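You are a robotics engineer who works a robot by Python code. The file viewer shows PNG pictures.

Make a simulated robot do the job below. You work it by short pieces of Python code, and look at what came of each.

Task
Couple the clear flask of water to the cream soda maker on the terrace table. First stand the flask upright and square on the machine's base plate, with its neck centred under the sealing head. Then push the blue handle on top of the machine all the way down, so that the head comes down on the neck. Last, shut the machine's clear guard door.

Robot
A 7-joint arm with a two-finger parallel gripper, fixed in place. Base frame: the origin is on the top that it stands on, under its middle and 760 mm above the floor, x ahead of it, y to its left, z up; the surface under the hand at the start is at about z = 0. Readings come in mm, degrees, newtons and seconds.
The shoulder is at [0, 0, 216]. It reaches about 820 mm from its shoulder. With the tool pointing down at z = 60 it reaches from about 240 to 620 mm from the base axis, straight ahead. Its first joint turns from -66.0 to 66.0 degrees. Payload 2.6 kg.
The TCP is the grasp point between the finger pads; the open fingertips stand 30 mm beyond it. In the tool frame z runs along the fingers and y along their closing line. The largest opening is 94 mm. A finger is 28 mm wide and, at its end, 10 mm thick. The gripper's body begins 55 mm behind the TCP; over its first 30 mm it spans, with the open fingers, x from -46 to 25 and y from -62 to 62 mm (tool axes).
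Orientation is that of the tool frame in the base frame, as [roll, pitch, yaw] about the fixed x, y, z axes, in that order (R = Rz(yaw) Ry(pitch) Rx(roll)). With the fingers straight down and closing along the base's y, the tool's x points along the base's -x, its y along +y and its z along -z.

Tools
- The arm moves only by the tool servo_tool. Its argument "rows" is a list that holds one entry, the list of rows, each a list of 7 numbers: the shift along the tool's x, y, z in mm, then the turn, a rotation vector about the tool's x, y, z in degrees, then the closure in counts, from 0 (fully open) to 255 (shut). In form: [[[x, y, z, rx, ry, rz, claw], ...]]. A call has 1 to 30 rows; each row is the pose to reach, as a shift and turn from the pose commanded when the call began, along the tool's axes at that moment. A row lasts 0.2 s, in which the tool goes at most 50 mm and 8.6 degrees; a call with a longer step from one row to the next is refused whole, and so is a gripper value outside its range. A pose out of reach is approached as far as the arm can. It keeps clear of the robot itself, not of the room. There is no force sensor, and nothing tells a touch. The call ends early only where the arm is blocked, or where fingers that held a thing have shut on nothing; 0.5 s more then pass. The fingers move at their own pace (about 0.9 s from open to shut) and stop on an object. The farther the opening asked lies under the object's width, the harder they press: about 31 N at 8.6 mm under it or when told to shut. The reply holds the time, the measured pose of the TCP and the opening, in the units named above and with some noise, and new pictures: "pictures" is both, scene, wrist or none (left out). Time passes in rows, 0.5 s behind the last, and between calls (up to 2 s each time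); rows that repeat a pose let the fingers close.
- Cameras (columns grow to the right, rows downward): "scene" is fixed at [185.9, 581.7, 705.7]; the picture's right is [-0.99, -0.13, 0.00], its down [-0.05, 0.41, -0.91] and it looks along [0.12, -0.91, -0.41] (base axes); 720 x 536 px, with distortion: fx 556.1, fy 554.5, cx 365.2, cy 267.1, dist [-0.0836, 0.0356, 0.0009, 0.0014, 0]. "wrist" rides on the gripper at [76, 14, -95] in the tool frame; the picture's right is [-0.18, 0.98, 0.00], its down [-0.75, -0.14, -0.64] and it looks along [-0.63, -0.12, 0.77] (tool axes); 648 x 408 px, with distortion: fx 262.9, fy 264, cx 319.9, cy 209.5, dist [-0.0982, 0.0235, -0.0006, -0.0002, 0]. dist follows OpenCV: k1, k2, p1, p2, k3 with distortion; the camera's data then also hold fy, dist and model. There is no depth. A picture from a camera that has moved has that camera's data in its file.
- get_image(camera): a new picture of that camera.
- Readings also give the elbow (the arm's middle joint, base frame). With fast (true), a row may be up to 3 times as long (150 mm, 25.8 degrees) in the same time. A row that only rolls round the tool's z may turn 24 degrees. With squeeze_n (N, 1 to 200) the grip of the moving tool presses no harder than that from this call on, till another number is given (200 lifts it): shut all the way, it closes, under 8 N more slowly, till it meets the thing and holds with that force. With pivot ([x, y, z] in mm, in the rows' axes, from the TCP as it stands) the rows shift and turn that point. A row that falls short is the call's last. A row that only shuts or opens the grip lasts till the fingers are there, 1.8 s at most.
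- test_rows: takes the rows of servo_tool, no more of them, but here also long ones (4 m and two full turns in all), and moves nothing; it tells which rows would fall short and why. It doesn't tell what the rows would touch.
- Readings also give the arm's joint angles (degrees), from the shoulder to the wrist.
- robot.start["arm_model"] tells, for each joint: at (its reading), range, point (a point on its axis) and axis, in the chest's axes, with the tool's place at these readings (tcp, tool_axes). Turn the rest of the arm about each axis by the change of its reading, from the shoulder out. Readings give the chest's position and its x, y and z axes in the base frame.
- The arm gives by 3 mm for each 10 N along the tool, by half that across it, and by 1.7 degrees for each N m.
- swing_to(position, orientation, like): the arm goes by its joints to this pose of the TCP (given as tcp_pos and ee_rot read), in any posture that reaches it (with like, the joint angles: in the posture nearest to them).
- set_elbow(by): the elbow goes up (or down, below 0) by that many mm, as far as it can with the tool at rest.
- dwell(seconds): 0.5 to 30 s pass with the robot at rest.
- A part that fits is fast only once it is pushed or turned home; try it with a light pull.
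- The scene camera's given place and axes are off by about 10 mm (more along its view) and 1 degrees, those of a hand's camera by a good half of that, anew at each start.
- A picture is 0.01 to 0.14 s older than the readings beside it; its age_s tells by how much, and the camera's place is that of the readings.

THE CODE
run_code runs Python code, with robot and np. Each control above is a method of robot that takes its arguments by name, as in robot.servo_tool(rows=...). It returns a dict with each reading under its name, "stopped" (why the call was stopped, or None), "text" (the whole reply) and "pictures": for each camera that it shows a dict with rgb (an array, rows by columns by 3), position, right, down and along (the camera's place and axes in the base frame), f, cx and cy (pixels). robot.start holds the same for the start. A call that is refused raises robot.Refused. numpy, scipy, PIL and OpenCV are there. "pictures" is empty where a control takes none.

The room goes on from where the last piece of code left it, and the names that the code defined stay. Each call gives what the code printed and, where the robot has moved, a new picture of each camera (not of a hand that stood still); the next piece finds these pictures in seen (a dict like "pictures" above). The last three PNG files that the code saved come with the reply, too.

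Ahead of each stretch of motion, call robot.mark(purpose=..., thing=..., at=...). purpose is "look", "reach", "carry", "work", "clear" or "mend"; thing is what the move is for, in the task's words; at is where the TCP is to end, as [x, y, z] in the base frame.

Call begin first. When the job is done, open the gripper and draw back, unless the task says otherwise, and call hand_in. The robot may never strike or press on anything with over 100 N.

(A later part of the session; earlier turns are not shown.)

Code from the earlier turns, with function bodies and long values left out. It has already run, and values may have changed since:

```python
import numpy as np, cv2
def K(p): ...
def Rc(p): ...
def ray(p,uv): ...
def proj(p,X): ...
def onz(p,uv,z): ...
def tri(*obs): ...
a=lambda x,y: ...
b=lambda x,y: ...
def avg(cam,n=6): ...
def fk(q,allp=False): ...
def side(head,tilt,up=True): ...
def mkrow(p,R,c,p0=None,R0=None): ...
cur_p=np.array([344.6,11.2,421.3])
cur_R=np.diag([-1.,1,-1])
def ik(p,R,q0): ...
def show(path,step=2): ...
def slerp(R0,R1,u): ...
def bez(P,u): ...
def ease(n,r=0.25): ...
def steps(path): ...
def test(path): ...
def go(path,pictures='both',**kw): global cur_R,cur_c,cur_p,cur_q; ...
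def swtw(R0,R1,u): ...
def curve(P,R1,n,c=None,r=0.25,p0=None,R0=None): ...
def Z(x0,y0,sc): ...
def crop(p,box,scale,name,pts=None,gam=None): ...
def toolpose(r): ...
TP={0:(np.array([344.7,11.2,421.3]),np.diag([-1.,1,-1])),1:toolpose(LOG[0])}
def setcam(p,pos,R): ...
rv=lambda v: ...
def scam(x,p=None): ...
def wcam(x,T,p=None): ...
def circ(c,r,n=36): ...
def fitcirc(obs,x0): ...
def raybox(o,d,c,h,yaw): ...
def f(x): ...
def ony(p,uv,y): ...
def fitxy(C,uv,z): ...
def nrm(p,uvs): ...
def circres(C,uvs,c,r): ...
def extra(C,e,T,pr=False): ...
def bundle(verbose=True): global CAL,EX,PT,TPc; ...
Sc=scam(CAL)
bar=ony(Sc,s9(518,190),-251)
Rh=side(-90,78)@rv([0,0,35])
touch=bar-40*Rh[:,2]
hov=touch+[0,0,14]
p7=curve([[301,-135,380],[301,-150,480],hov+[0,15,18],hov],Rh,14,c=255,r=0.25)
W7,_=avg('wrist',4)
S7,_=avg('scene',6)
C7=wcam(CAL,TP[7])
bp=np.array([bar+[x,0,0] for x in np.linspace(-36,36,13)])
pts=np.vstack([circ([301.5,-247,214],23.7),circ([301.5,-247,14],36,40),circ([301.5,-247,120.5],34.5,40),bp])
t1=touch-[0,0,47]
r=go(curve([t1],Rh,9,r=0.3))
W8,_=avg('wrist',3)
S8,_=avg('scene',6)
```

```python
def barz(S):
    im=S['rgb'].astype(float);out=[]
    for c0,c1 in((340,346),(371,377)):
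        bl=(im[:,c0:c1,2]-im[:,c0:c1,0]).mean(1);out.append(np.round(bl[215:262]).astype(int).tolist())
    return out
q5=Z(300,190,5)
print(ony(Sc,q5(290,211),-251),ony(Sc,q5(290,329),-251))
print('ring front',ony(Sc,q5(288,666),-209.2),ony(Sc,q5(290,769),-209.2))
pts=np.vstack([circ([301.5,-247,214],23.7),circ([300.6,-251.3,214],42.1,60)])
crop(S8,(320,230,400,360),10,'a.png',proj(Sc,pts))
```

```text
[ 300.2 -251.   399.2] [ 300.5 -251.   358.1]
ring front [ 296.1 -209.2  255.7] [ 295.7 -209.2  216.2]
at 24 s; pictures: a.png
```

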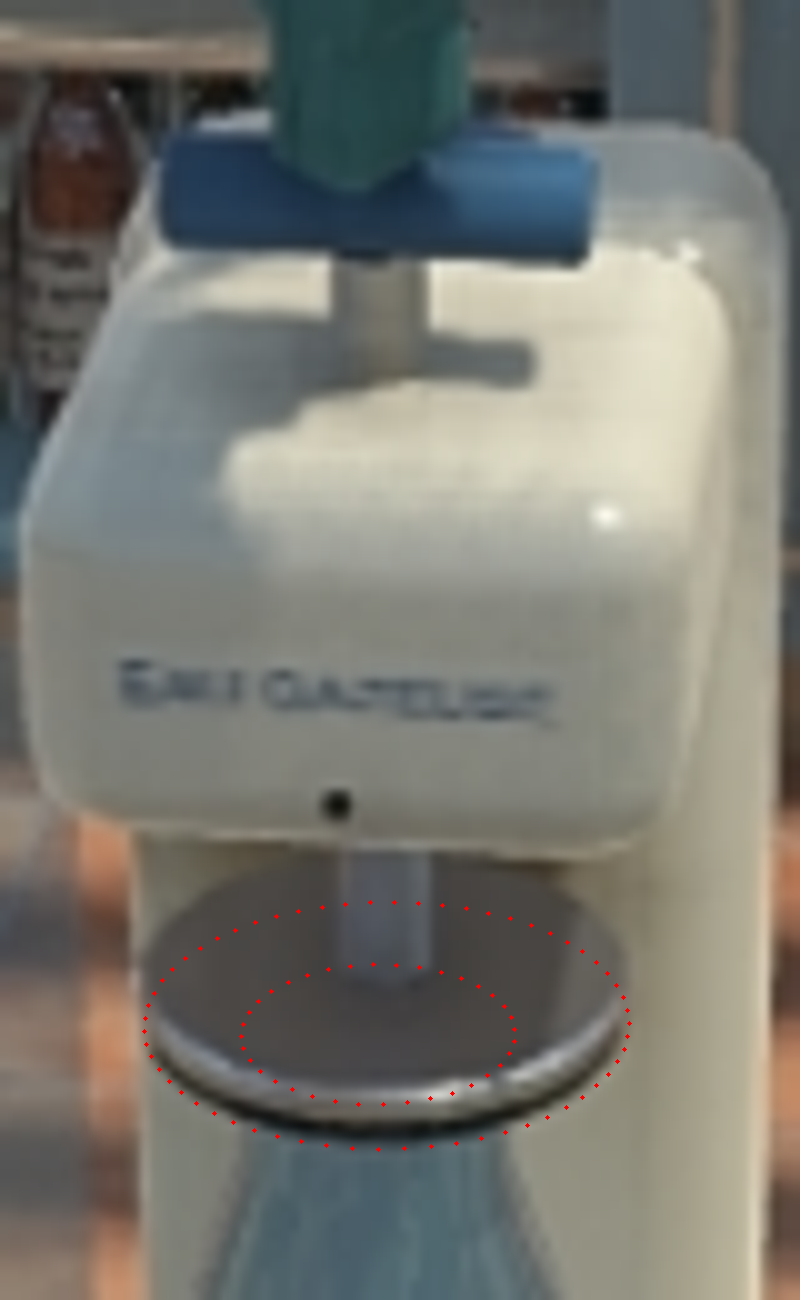

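```python
t2=t1-[0,0,5]
robot.mark(purpose="work",thing="blue handle",at=[float(v) for v in t2])
r=go(curve([t2],Rh,2,r=0.5))
S9,_=avg('scene',6)
crop(S9,(320,230,400,360),10,'a.png',proj(Sc,pts))
```

```text
time: 25.1
tcp_pos: [300.6, -242.7, 409.7]
ee_rot: [-171.8, -10.2, -125.8]
finger_gap: 0.0
joint angles: [21.8, 5.6, -13.3, 74.4, -45.6, 112.4, -127.6]
elbow: [51.3, -26.0, 518.8]
joints allow a turn about the tool's z of: [300.0, -40.0]
chest position: [0.5, 0.0, 216.3]
chest axes: [[1.0, 0.0, 0.0002], [0.0, 1.0, -0.0001], [-0.0002, 0.0001, 1.0]]
stopped None cmd [ 300.9 -242.7  396.7] d [-0.3 -0.  13. ] drot [-1.04, -0.77, 0.01] fk [ 300.2 -242.7  409. ]
at 25 s; pictures: scene, wrist, a.png
```

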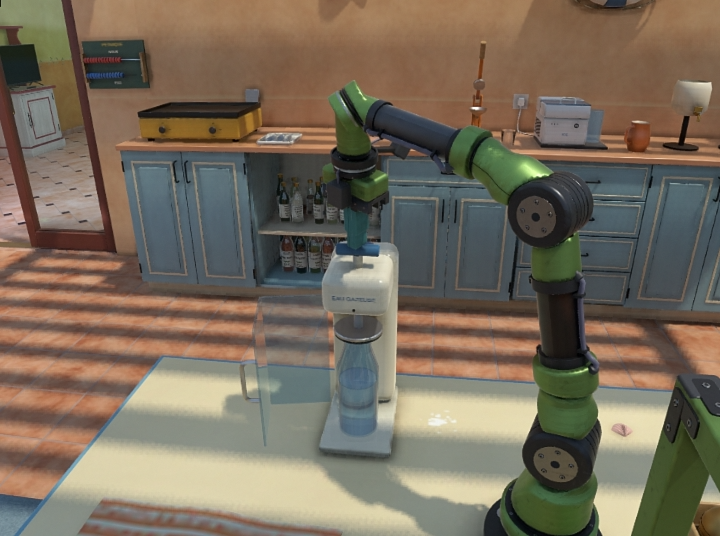

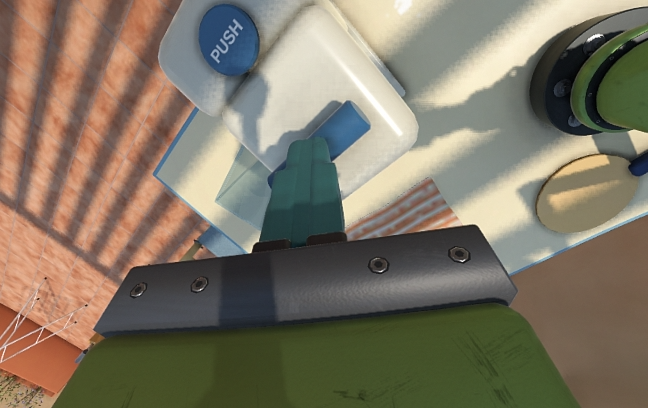

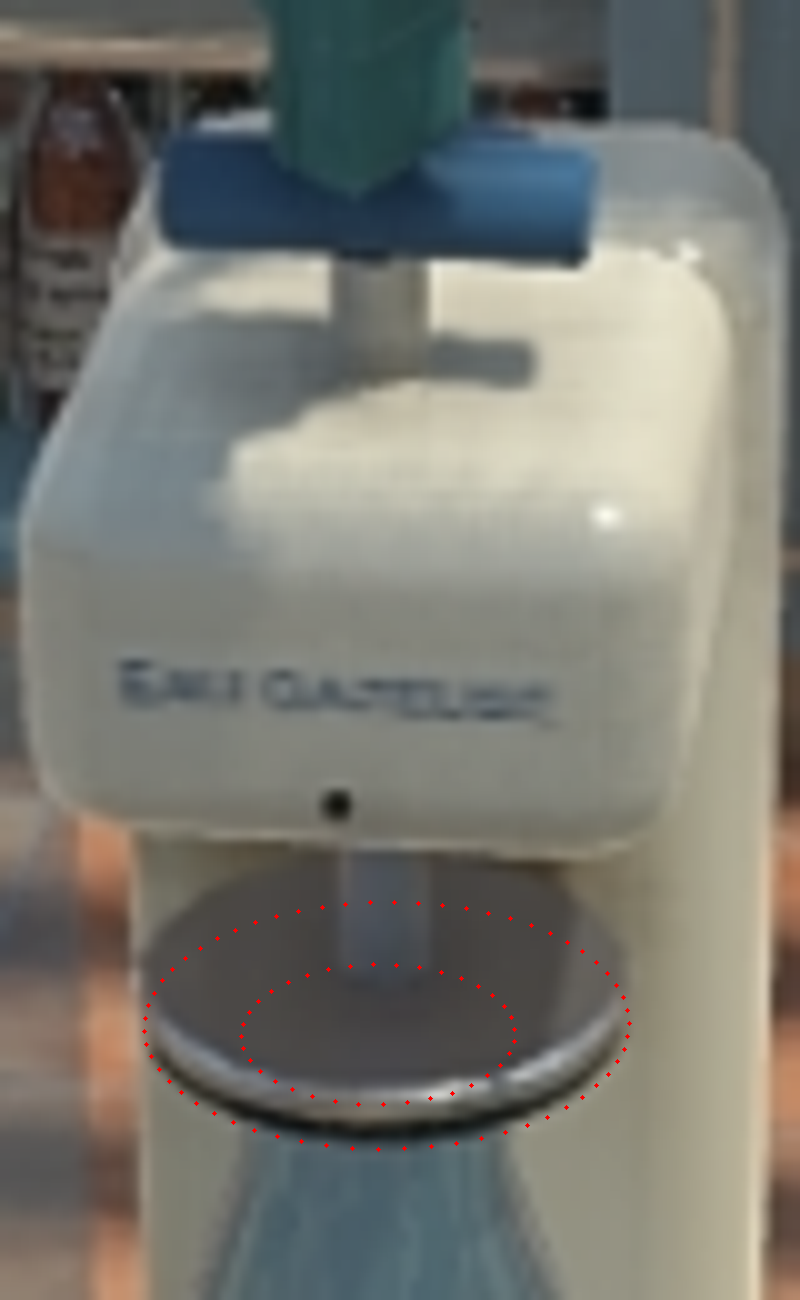

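```python
Hn=np.array([363.,-302.,0]);COR=np.array([482.8,-277.6,0]);TIP=np.array([457.6,-157.6,0])
u0=(TIP-COR)/np.linalg.norm(TIP-COR);TH=180-np.degrees(np.arctan2(u0[1],u0[0]));n0=np.array([u0[1],-u0[0],0])
print('open by',TH,'shut corner',Hn+rv([0,0,TH])@(COR-Hn),Hn+rv([0,0,TH])@(TIP-Hn))
def doorpose(th,off=0):
    Rz=rv([0,0,th]);n=Rz@n0;c=Hn+Rz@(TIP-28*u0-Hn)+[0,0,224]
    R=side(-105+12*th/TH,15)
    sup=max(-(R@[x,y,0])@n for x in(-13,13) for y in(-9,9))
    return c+n*(sup+off)-30*R[:,2],R
def box(x,y,z):return np.array([[a_,b_,c_] for a_ in np.linspace(*x,4) for b_ in np.linspace(*y,5) for c_ in np.linspace(*z,5)])
HAND=np.vstack([box((-14,14),(-10,10),(0,30)),box((-17,17),(-20,20),(-55,0)),box((-46,28),(-55,55),(-115,-55)),box((55,100),(-8,38),(-120,-72)),box((-45,45),(-45,45),(-240,-115))])
def boxd(P,lo,hi):return np.linalg.norm(np.maximum(0,np.maximum(np.array(lo)-P,P-np.array(hi))),axis=1).min()
def clear(p,R):
    P=p+HAND@R.T;Q=np.c_[(P-COR)@u0,(P-COR)@n0,P[:,2]]
    return np.array([boxd(P,[246,-400,0],[356,-198,345]),boxd(P,[264,-261,345],[338,-241,379]),boxd(Q,[0,-4,15],[123,0,260]),boxd(Q,[102,0,100],[112,36,195])])
pd,Rd=doorpose(0,14);print(pd)
p8=curve([cur_p+[0,0,85],[440,-170,440],pd+[28,12,120],pd],Rd,16,r=0.25)
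for p,R,_ in p8:print(p,clear(p,R))
arc=[(*doorpose(th),255) for th in np.linspace(0,TH,8)]
show(p8+arc,3);test(p8+arc)
```

```text
open by 78.14022087905202 shut corner [ 363.7 -179.7    0. ] [ 241.1 -179.7    0. ]
[ 493.9 -152.2  231.8]
[ 301.1 -242.6  401.6] [ 23.5   0.  187.5 237.2]
[ 303.5 -241.3  413.7] [ 35.3   3.3 193.4 245. ]
[ 311.7 -237.1  427.2] [ 48.3  16.5 196.4 250.6]
[ 327.1 -229.3  436.4] [ 57.2  26.8 192.4 249.3]
[ 347.5 -219.2  439.1] [ 59.8  33.8 181.8 241.1]
[ 370.9 -207.7  435.6] [ 57.2  41.5 166.2 227.8]
[ 395.7 -195.8  426.6] [ 58.   54.2 147.4 210.9]
[ 420.4 -184.1  412.7] [ 66.2  73.7 126.8 191.6]
[ 443.6 -173.5  394.4] [ 78.4  96.  105.3 170.2]
[ 464.1 -164.3  372.2] [ 91.4 117.8  82.  147.1]
[ 480.7 -157.1  346.5] [106.6 135.7  58.3 122.8]
[ 492.4 -152.2  317.7] [118.8 151.1  35.9  95.8]
[ 498.2 -150.   286.7] [125.1 164.9  23.2  66.8]
[ 498.2 -150.2  258.6] [125.2 175.5  17.4  40.5]
[ 495.4 -151.5  238.9] [122.5 182.3  14.5  22.1]
[ 493.9 -152.2  231.8] [121.  184.7  13.   15.5]
0 [ 301.1 -242.6  401.6] q [  21.6    6.   -13.1   75.4  -45.9  111.8 -127.2] err 0.0 elb [ 52.6 -27.6 521.5] wr [ 302.  -197.9  596.6]
3 [ 327.1 -229.3  436.4] q [  14.9    9.1  -10.7   67.2  -61.4  118.2 -128. ] err 0.0 elb [ 72.1 -24.5 517.8] wr [ 339.1 -148.4  618.9]
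6 [ 395.7 -195.8  426.6] q [   3.8   19.2   -9.2   60.6  -77.5  121.2 -123.6] err 0.0 elb [127.3 -13.  499.7] wr [421.  -73.8 583. ]
9 [ 464.1 -164.3  372.2] q [  -4.7   33.1  -10.6   56.5  -88.4  121.  -118.1] err 0.0 elb [192.1  10.6 460.6] wr [501.1  -8.9 492.5]
12 [ 498.2 -150.   286.7] q [  -9.2   45.3  -12.1   59.9  -95.8  118.2 -108.6] err 0.0 elb [237.5  32.7 414.5] wr [544.5  28.7 363.7]
15 [ 493.9 -152.2  231.8] q [ -10.4   50.3  -12.4   66.4  -99.1  116.2 -100.6] err 0.0 elb [252.7  40.4 393.1] wr [543.9  34.4 283.5]
18 [ 424.4 -122.4  231.8] q [-14.3  36.4  -8.4  91.4 -99.8 113.2 -87.4] err 0.0 elb [200.6  46.9 449.3] wr [463.2  66.9 283.5]
21 [ 328.  -119.2  231.8] q [ -15.8   20.    -4.7  118.8 -100.3  108.   -74. ] err 0.0 elb [127.5  33.9 497.9] wr [349.7  72.8 283.5]
23 [ 270.6 -147.   231.8] q [ -14.     9.6   -5.   134.2 -102.5  101.5  -67.2] err 0.0 elb [ 77.2  16.8 517.1] wr [280.8  45.9 283.5]
24 [32.6  5.1] every row is in reach
at 25 s; pictures: scene, wrist
```

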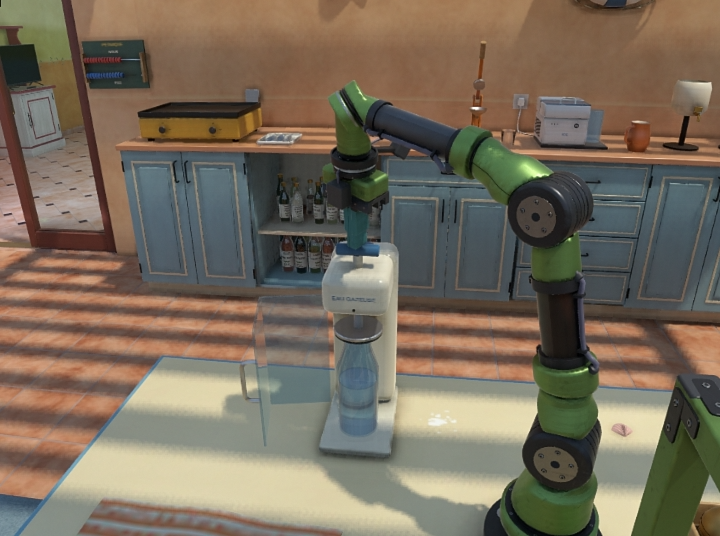

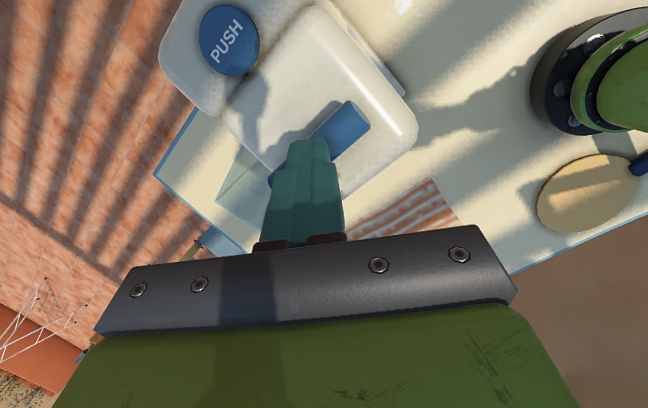

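```python
robot.mark(purpose="reach",thing="clear guard door",at=[float(v) for v in pd])
up=cur_p+[0,0,18]
p8=[(cur_p+[0,0,6],cur_R,255),(up,cur_R,255)]
v=np.array([.6,.8,1,1,1,1,1,1,1,1,.95,.8,.5,.2]);us=np.cumsum(v)/v.sum()
p8+=[(bez([up,up+[0,0,55],[440,-170,440],pd+[28,12,120],pd],u),swtw(cur_R,Rd,u),255) for u in us]
print(np.array([clear(p,R) for p,R,_ in p8[1:]]).min(0));test(p8)
r=go(p8);TP[10]=toolpose(r)
W10,_=avg('wrist',4);S10,_=avg('scene',6);C10=wcam(CAL,TP[10])
def doorpts(th,H=None):
    H=Hn if H is None else H;Rz=rv([0,0,th]);A=np.array([366.8,-301,0]);L=[]
    for z in(20,259):
        for p,q in((A,COR),(COR,TIP)):L+=[p+(q-p)*t+[0,0,z] for t in np.linspace(0,1,9)]
    for p in(A,COR,TIP):L+=[p+[0,0,z] for z in np.linspace(20,259,17)]
    return H+(np.array(L)-H)@Rz.T
crop(W10,(160,0,648,260),3,'a.png',proj(C10,doorpts(0)));crop(S10,(220,210,420,470),5,'b.png')
```

```text
[36.8  4.6 13.  15.5]
16 [34.6  5.7] every row is in reach
time: 28.7
tcp_pos: [493.3, -151.5, 231.0]
ee_rot: [179.6, -75.2, -104.6]
finger_gap: 0.0
joint angles: [-9.6, 50.1, -10.8, 66.5, -100.8, 117.3, -101.0]
elbow: [250.5, 37.5, 395.7]
joints allow a turn about the tool's z of: [280.0, -70.0]
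chest position: [0.5, 0.0, 216.3]
chest axes: [[1.0, 0.0, 0.0], [0.0, 1.0, 0.0], [0.0, 0.0, 1.0]]
stopped None cmd [ 493.9 -152.2  231.8] d [-0.6  0.7 -0.8] drot [-0.17, 0.15, 0.01] fk [ 493.4 -151.8  232.3]
at 29 s; pictures: scene, wrist, a.png, b.png
```

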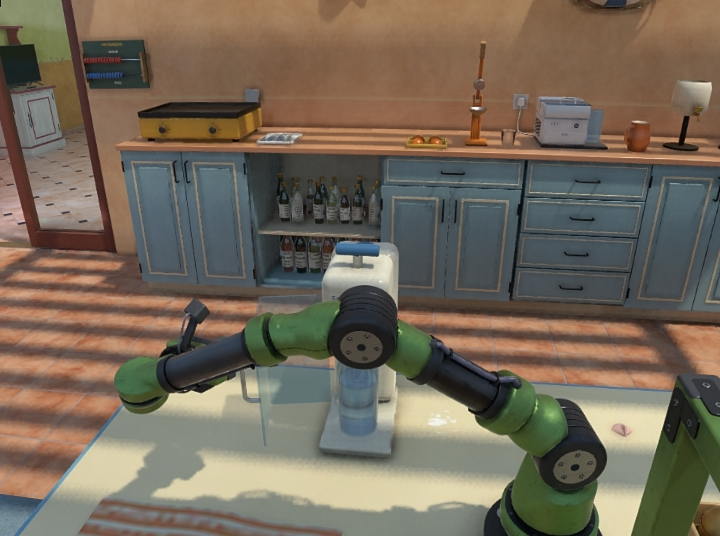

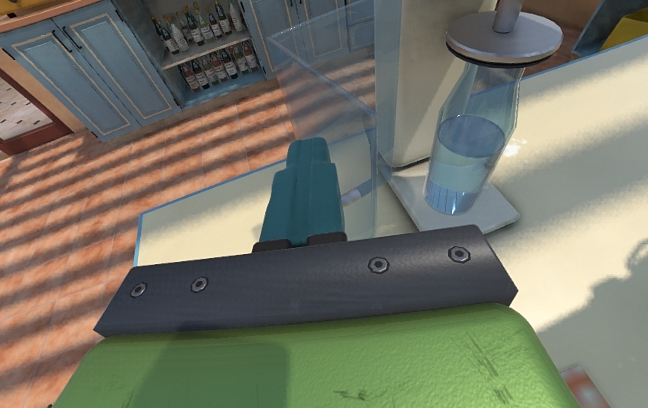

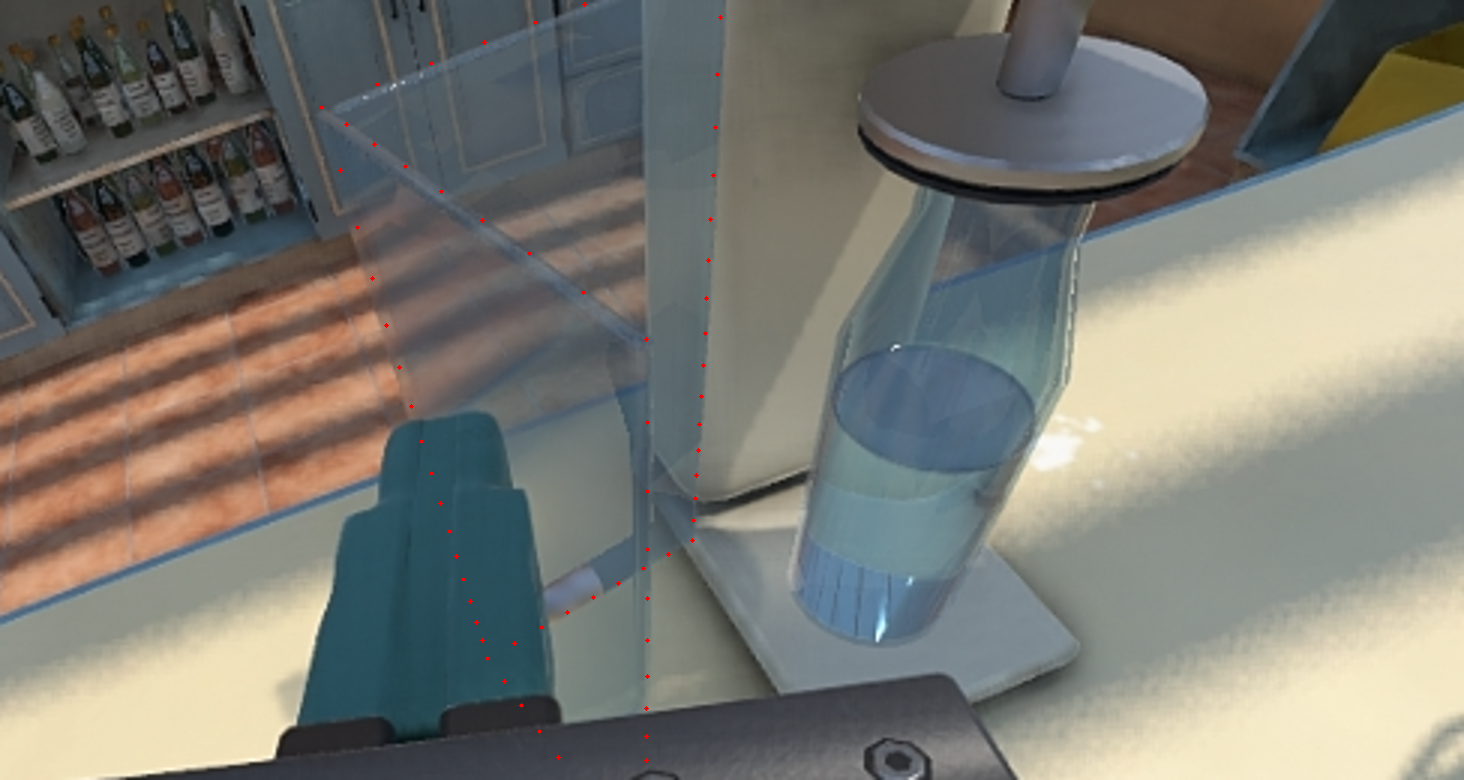

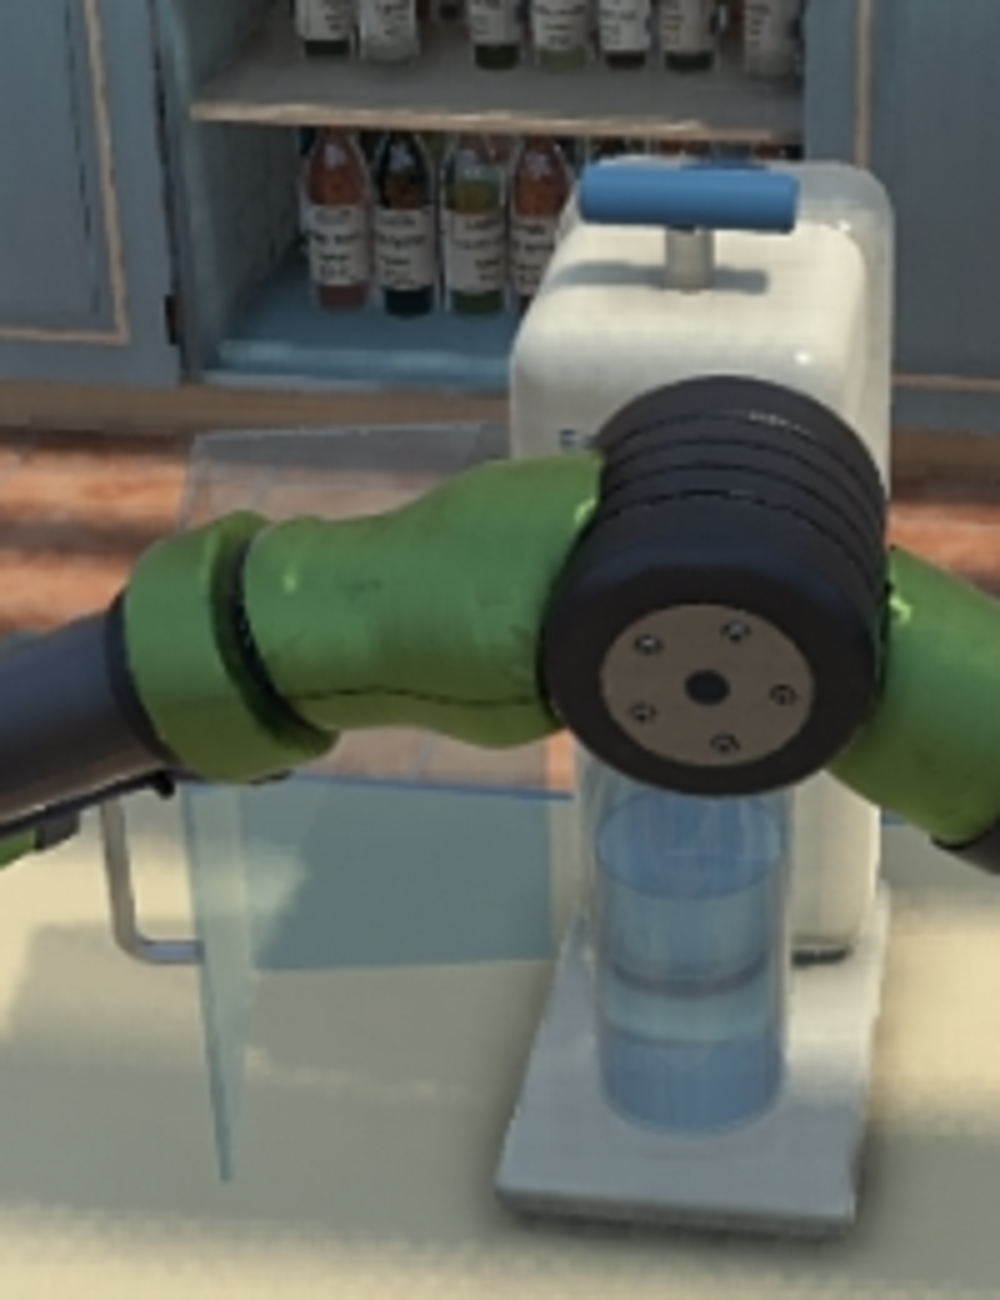

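```python
v3=Z(160,0,3)
print('ring',fitxy(C10,[v3(*u) for u in[(860,140),(885,166),(930,190),(990,203),(1060,205),(1120,194),(1165,174)]],215.4))
print('water',fitxy(C10,[v3(*u) for u in[(834,398),(852,362),(915,343),(990,366),(1035,425),(1010,462),(950,472),(870,448)]],120.5))
print(ony(Sc,Z(220,210,5)(690,229),-251))
pts=np.vstack([circ([301.5,-247,120.5],34.5),circ([300.6,-251.3,215.4],42.1,60),circ([301.5,-247,14],36)])
crop(W10,(400,0,580,230),6,'a.png',proj(C10,pts))
```

```text
ring [ 303.4 -249.    40.1]
water [ 301.9 -246.3   34.9]
[ 300.5 -251.   358.1]
at 29 s; pictures: a.png
```

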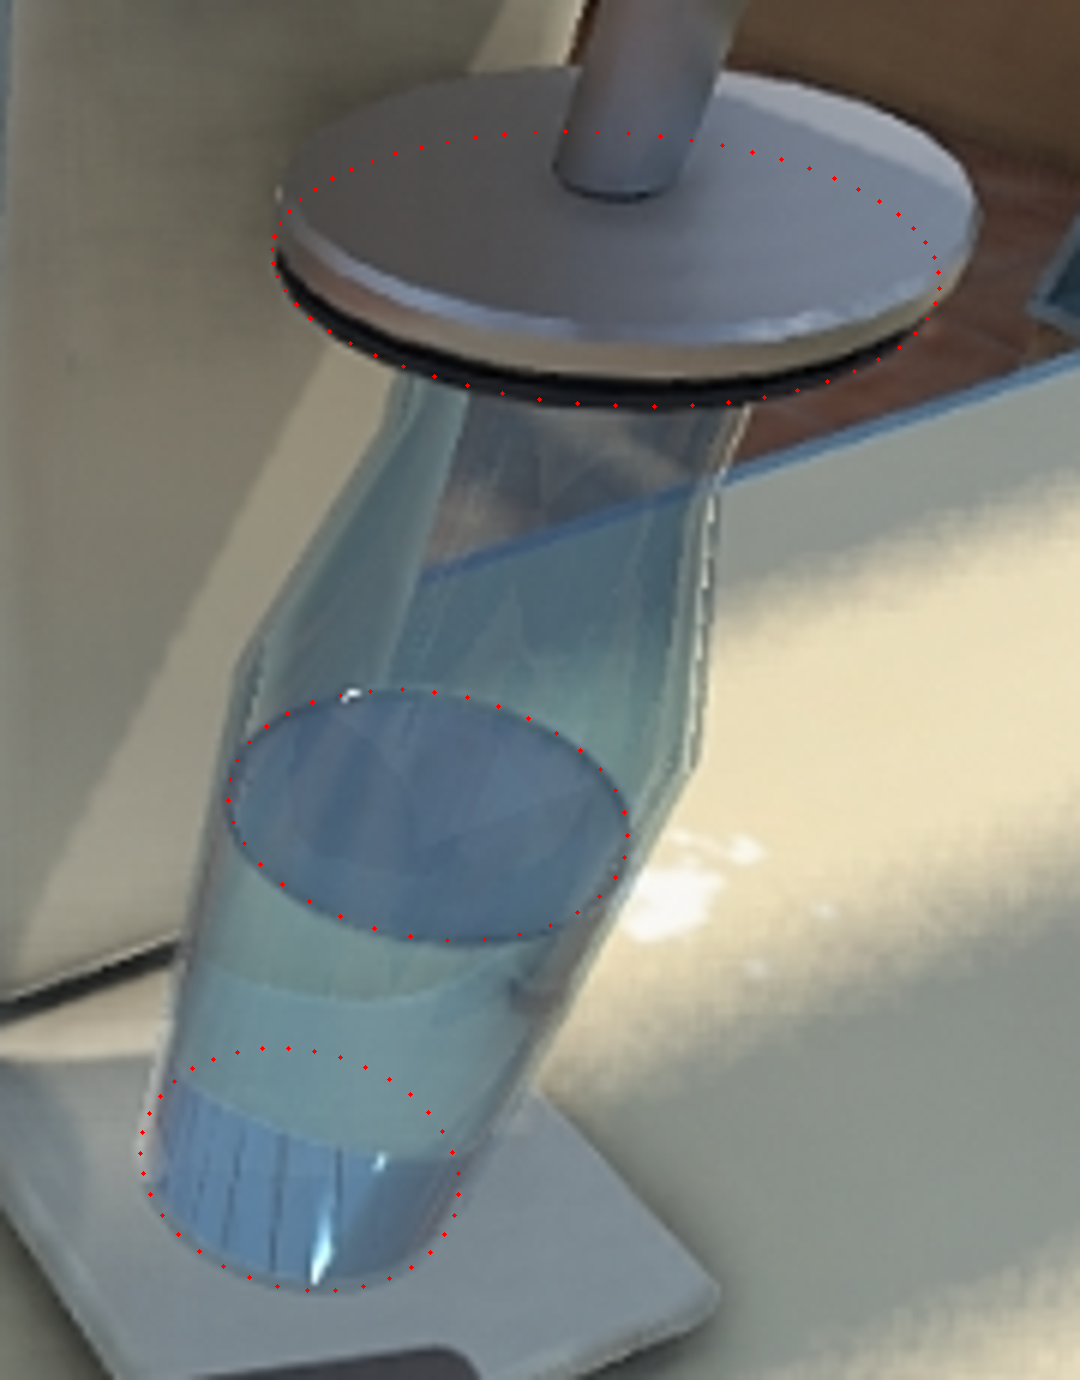

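```python
pe,Re=doorpose(TH)
robot.mark(purpose="work",thing="clear guard door",at=[float(v) for v in pe])
v=np.array([.3,.5,.75,.95,1,1,1,1,1,1,1,1,.9,.75,.6,.45,.3,.18,.08]);ths=np.cumsum(v)/v.sum()*TH
p9=[(*doorpose(0,10),255),(*doorpose(0,3),255)]+[(*doorpose(th),255) for th in ths]
test(p9)
r=go(p9);TP[11]=toolpose(r)
W11,_=avg('wrist',4);S11,_=avg('scene',6);C11=wcam(CAL,TP[11])
crop(W11,(60,0,540,260),3,'a.png',proj(C11,doorpts(TH)));crop(S11,(260,210,460,470),5,'b.png')
```

```text
21 [16.6  0.9] every row is in reach
time: 33.3
tcp_pos: [270.2, -147.4, 232.7]
ee_rot: [179.7, -75.0, -93.0]
finger_gap: 0.0
joint angles: [-12.2, 9.4, -3.1, 134.1, -102.6, 102.2, -67.6]
elbow: [76.8, 16.0, 517.2]
joints allow a turn about the tool's z of: [240.0, -100.0]
chest position: [0.5, 0.0, 216.3]
chest axes: [[1.0, 0.0, 0.0], [0.0, 1.0, 0.0], [0.0, 0.0, 1.0]]
stopped None cmd [ 270.6 -147.   231.8] d [-0.4 -0.4  0.9] drot [0.0, 0.08, -0.29] fk [ 269.9 -146.9  232.7]
at 33 s; pictures: scene, wrist, a.png, b.png
```

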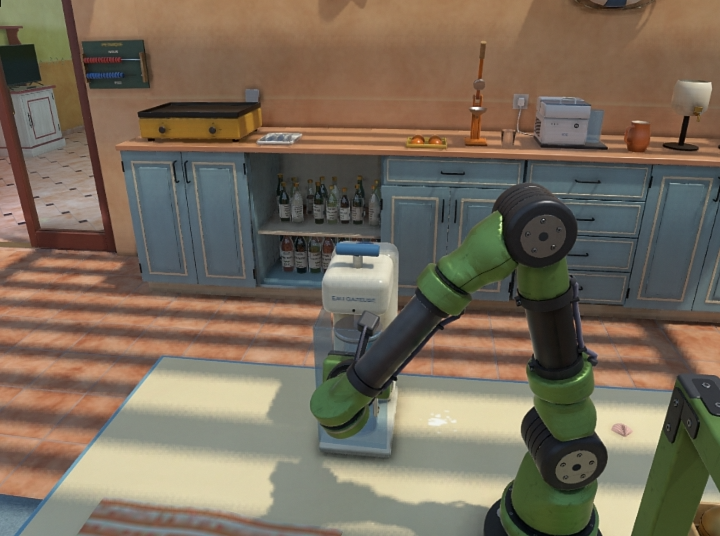

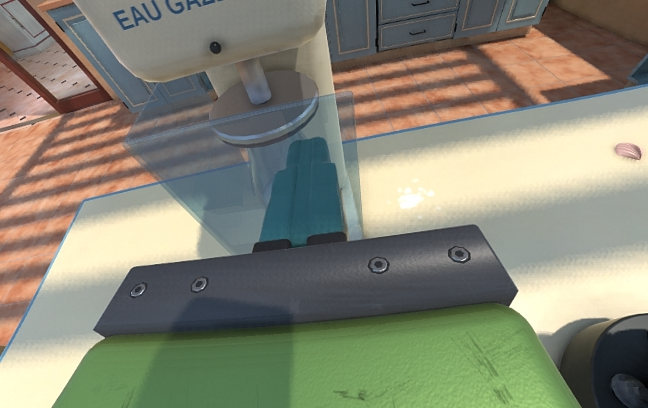

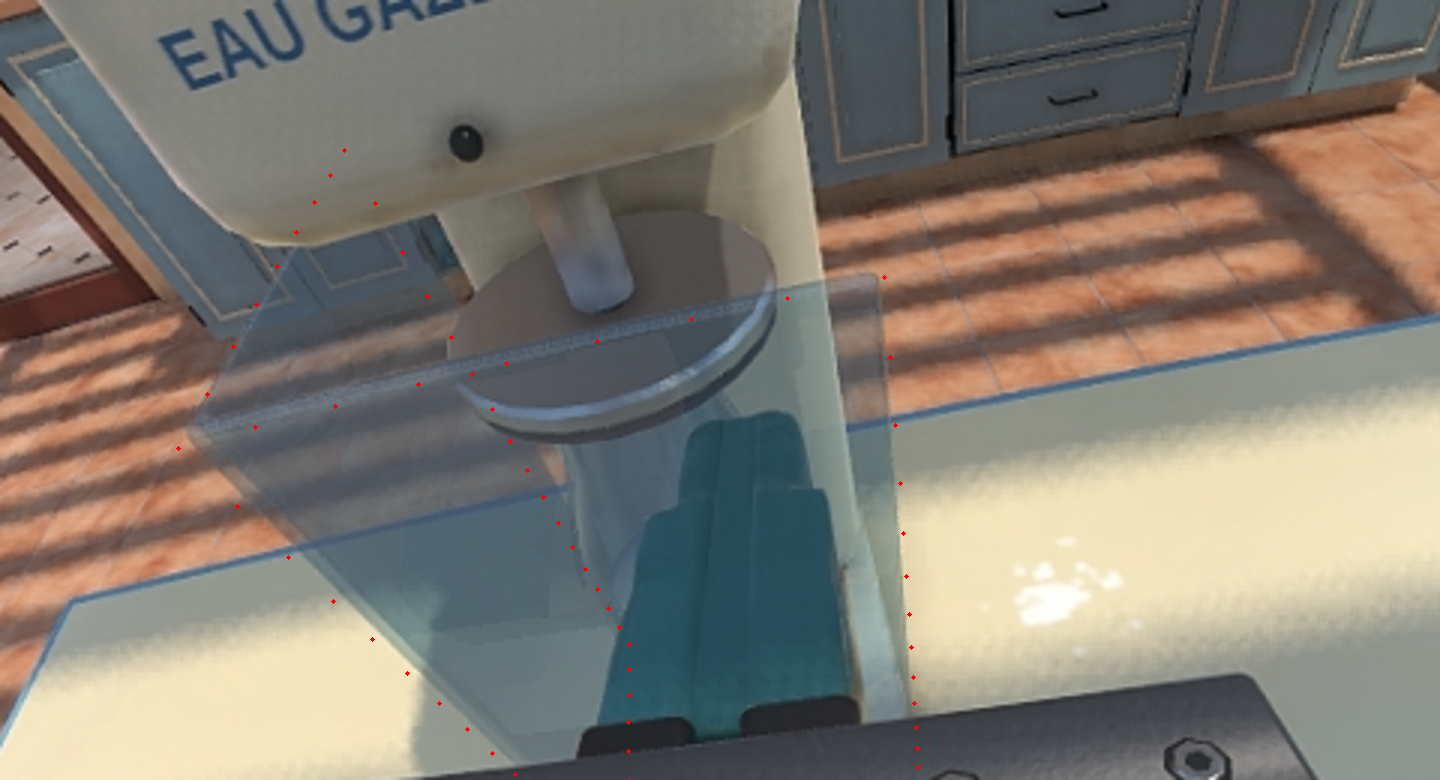

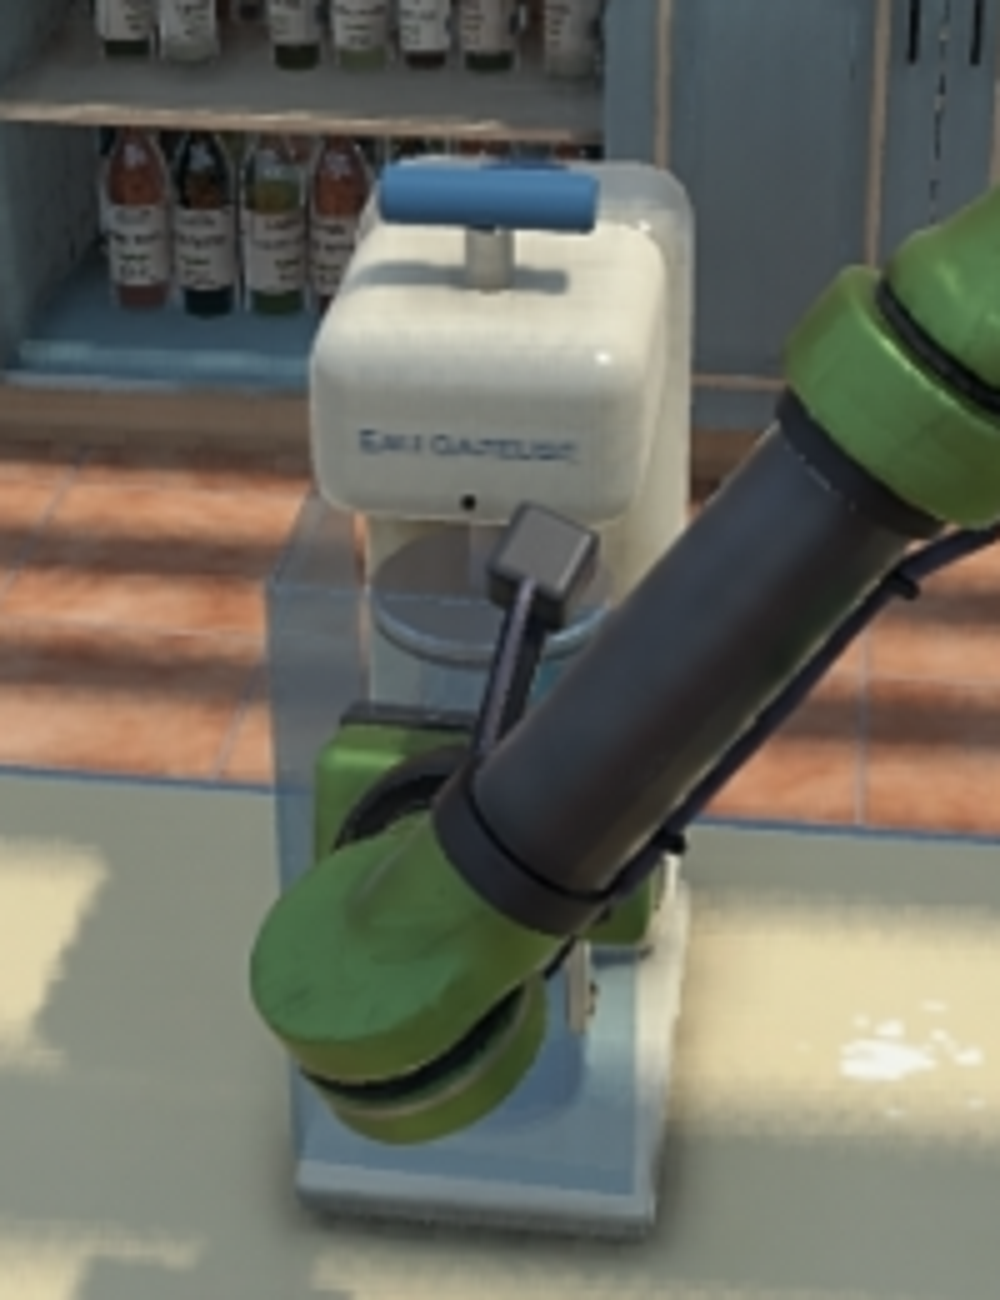

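```python
u3=Z(60,0,3);t5=Z(260,210,5)
A_=onz(C11,u3(187,434),259.3);B_=onz(C11,u3(880,284),259.3);print(A_,B_,'door yaw',np.degrees(np.arctan2(*(A_-B_)[[1,0]])))
C_=onz(C11,u3(294,247),259.3);print(C_,'side yaw',np.degrees(np.arctan2(*(A_-C_)[[1,0]]))-90)
D_=onz(C11,u3(350,236),274);E_=onz(C11,u3(700,142),274);print(D_,E_,'housing yaw',np.degrees(np.arctan2(*(D_-E_)[[1,0]])))
print('dot',(proj(C11,PT['dot'])[0]-[60,0]+.5)*3-.5)
print(onz(Sc,t5(300,1160),20),onz(Sc,t5(634,1196),20))
print('tip',TP[11][0]+TP[11][1]@[13,-9,30])
crop(W11,(100,70,380,200),5,'a.png')
```

```text
[ 362.9 -182.7  259.3] [ 242.2 -177.7  259.3] door yaw -2.382667312757215
[ 360.9 -245.3  259.3] side yaw -1.7849259512260716
[ 327.3 -205.4  274. ] [ 265.3 -206.1  274. ] housing yaw 0.6513092738182631
dot [462.8 146.9]
[ 362.6 -183.3   20. ] [ 242. -180.   20.]
tip [ 277.1 -180.   237.5]
at 33 s; pictures: a.png
```

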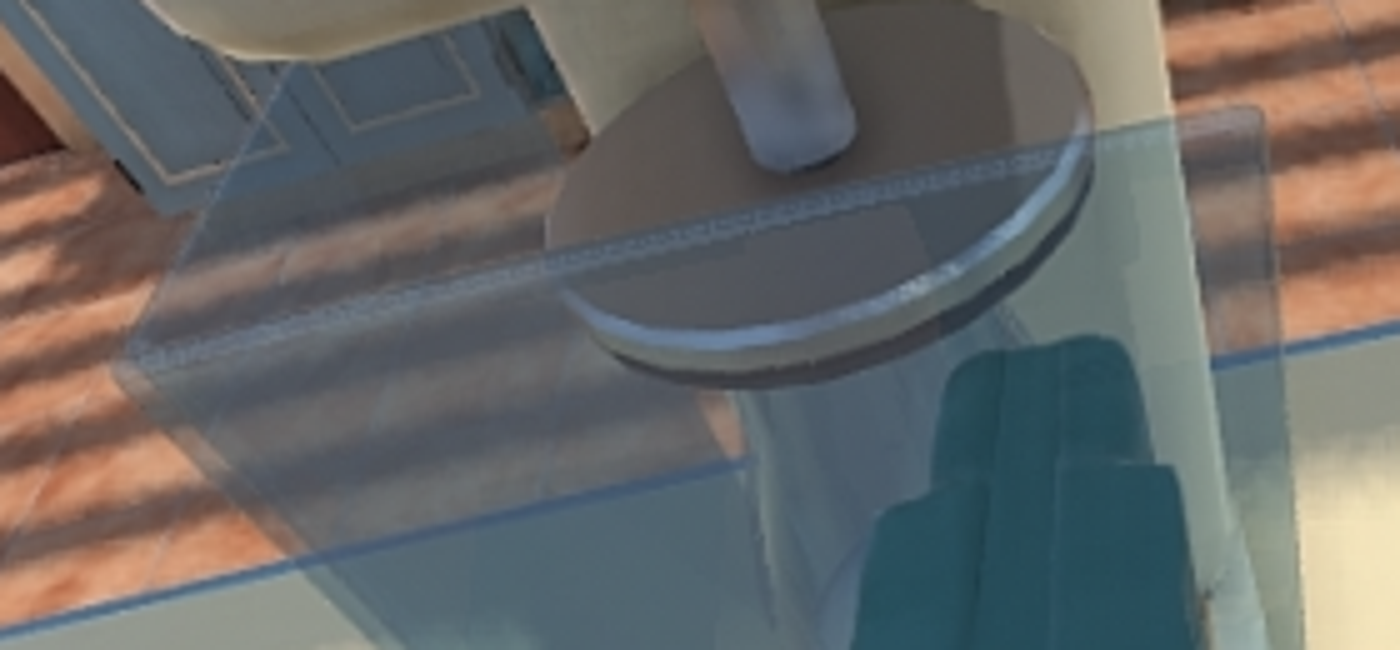

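```python
pe2=cur_p+[-5,-5,0]
robot.mark(purpose="work",thing="clear guard door",at=[float(v) for v in pe2])
r=go(curve([pe2],cur_R,3,r=0.4));TP[12]=toolpose(r)
W12,_=avg('wrist',4);S12,_=avg('scene',6);C12=wcam(CAL,TP[12])
crop(W12,(60,0,540,260),3,'a.png');crop(S12,(260,210,460,470),5,'b.png')
```

```text
time: 34.1
tcp_pos: [265.7, -149.7, 233.1]
ee_rot: [179.7, -74.8, -92.8]
finger_gap: 0.0
joint angles: [-12.0, 8.7, -3.2, 135.2, -102.8, 101.5, -67.1]
elbow: [72.8, 14.6, 519.9]
joints allow a turn about the tool's z of: [240.0, -100.0]
chest position: [0.5, 0.0, 216.3]
chest axes: [[1.0, 0.0, 0.0], [0.0, 1.0, 0.0], [0.0, 0.0, 1.0]]
stopped None cmd [ 265.6 -152.   231.8] d [0.1 2.3 1.3] drot [0.2, 0.07, -0.09] fk [ 266.  -149.2  232. ]
at 34 s; pictures: scene, wrist, a.png, b.png
```

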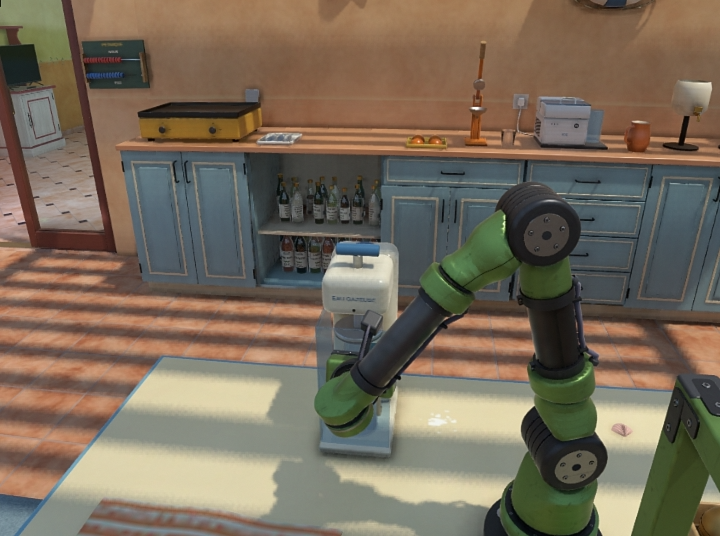

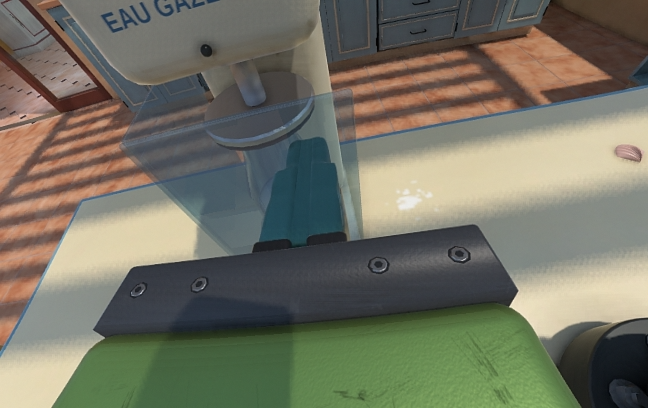

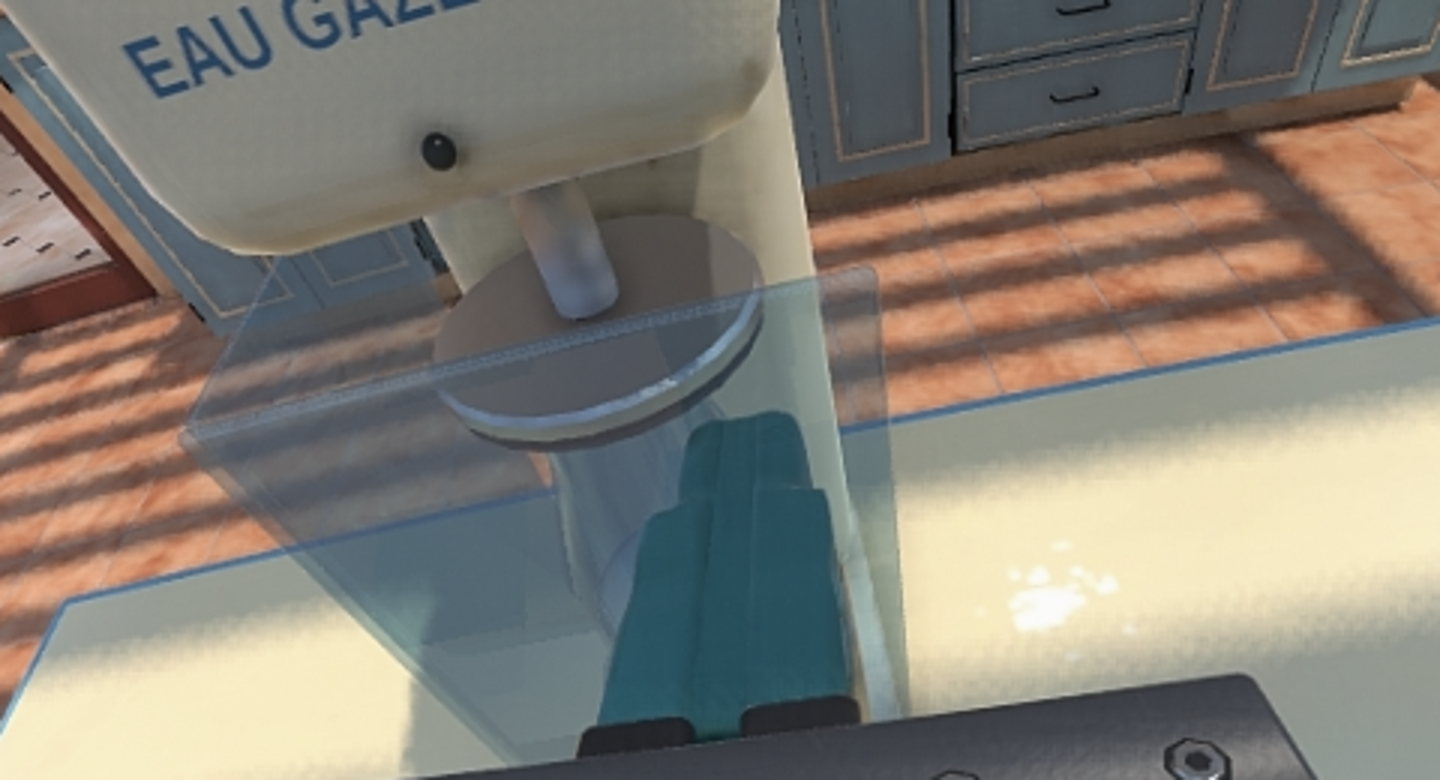

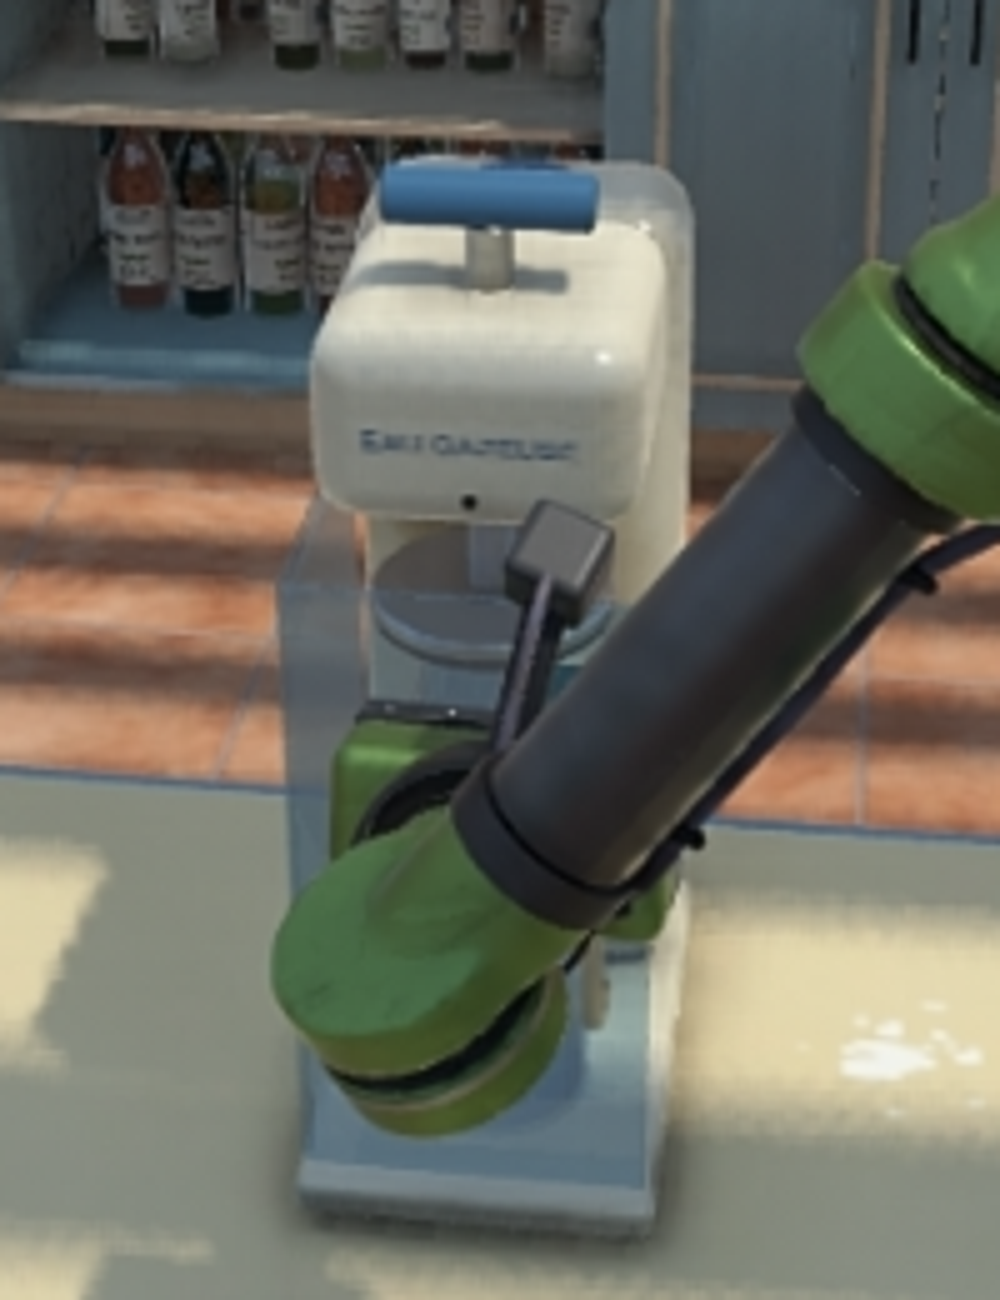

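```python
pf=np.array([290.,-50,280])
robot.mark(purpose="clear",thing="clear guard door",at=pf.tolist())
pw_=curve([cur_p+[0,45,8],pf],cur_R,8,r=0.35)
pw_=[(p,R,255 if i<2 else 0) for i,(p,R,c) in enumerate(pw_)]
test(pw_)
r=go(pw_);TP[13]=toolpose(r)
W13,_=avg('wrist',4);S13,_=avg('scene',6);C13=wcam(CAL,TP[13])
pts=np.vstack([circ([301.5,-247,120.5],34.5),circ([300.6,-251.3,215.4],42.1,40),[[x,-183,259.3] for x in np.linspace(239,360,9)]])
crop(W13,(160,0,460,260),4,'a.png',proj(C13,pts));crop(S13,(260,210,460,470),5,'b.png')
```

```text
8 [21.4  0. ] every row is in reach
time: 36.1
tcp_pos: [291.2, -50.6, 278.4]
ee_rot: [180.0, -74.7, -93.0]
finger_gap: 93.9
joint angles: [-23.4, 10.3, 2.0, 121.1, -103.2, 124.3, -85.4]
elbow: [75.6, 35.7, 518.3]
joints allow a turn about the tool's z of: [260.0, -80.0]
chest position: [0.5, 0.0, 216.3]
chest axes: [[1.0, 0.0, 0.0], [0.0, 1.0, 0.0], [0.0, 0.0, 1.0]]
stopped None cmd [290. -50. 280.] d [ 1.2 -0.6 -1.6] drot [0.3, -0.02, -0.0] fk [291.9 -50.3 279.3]
at 36 s; pictures: scene, wrist, a.png, b.png
```

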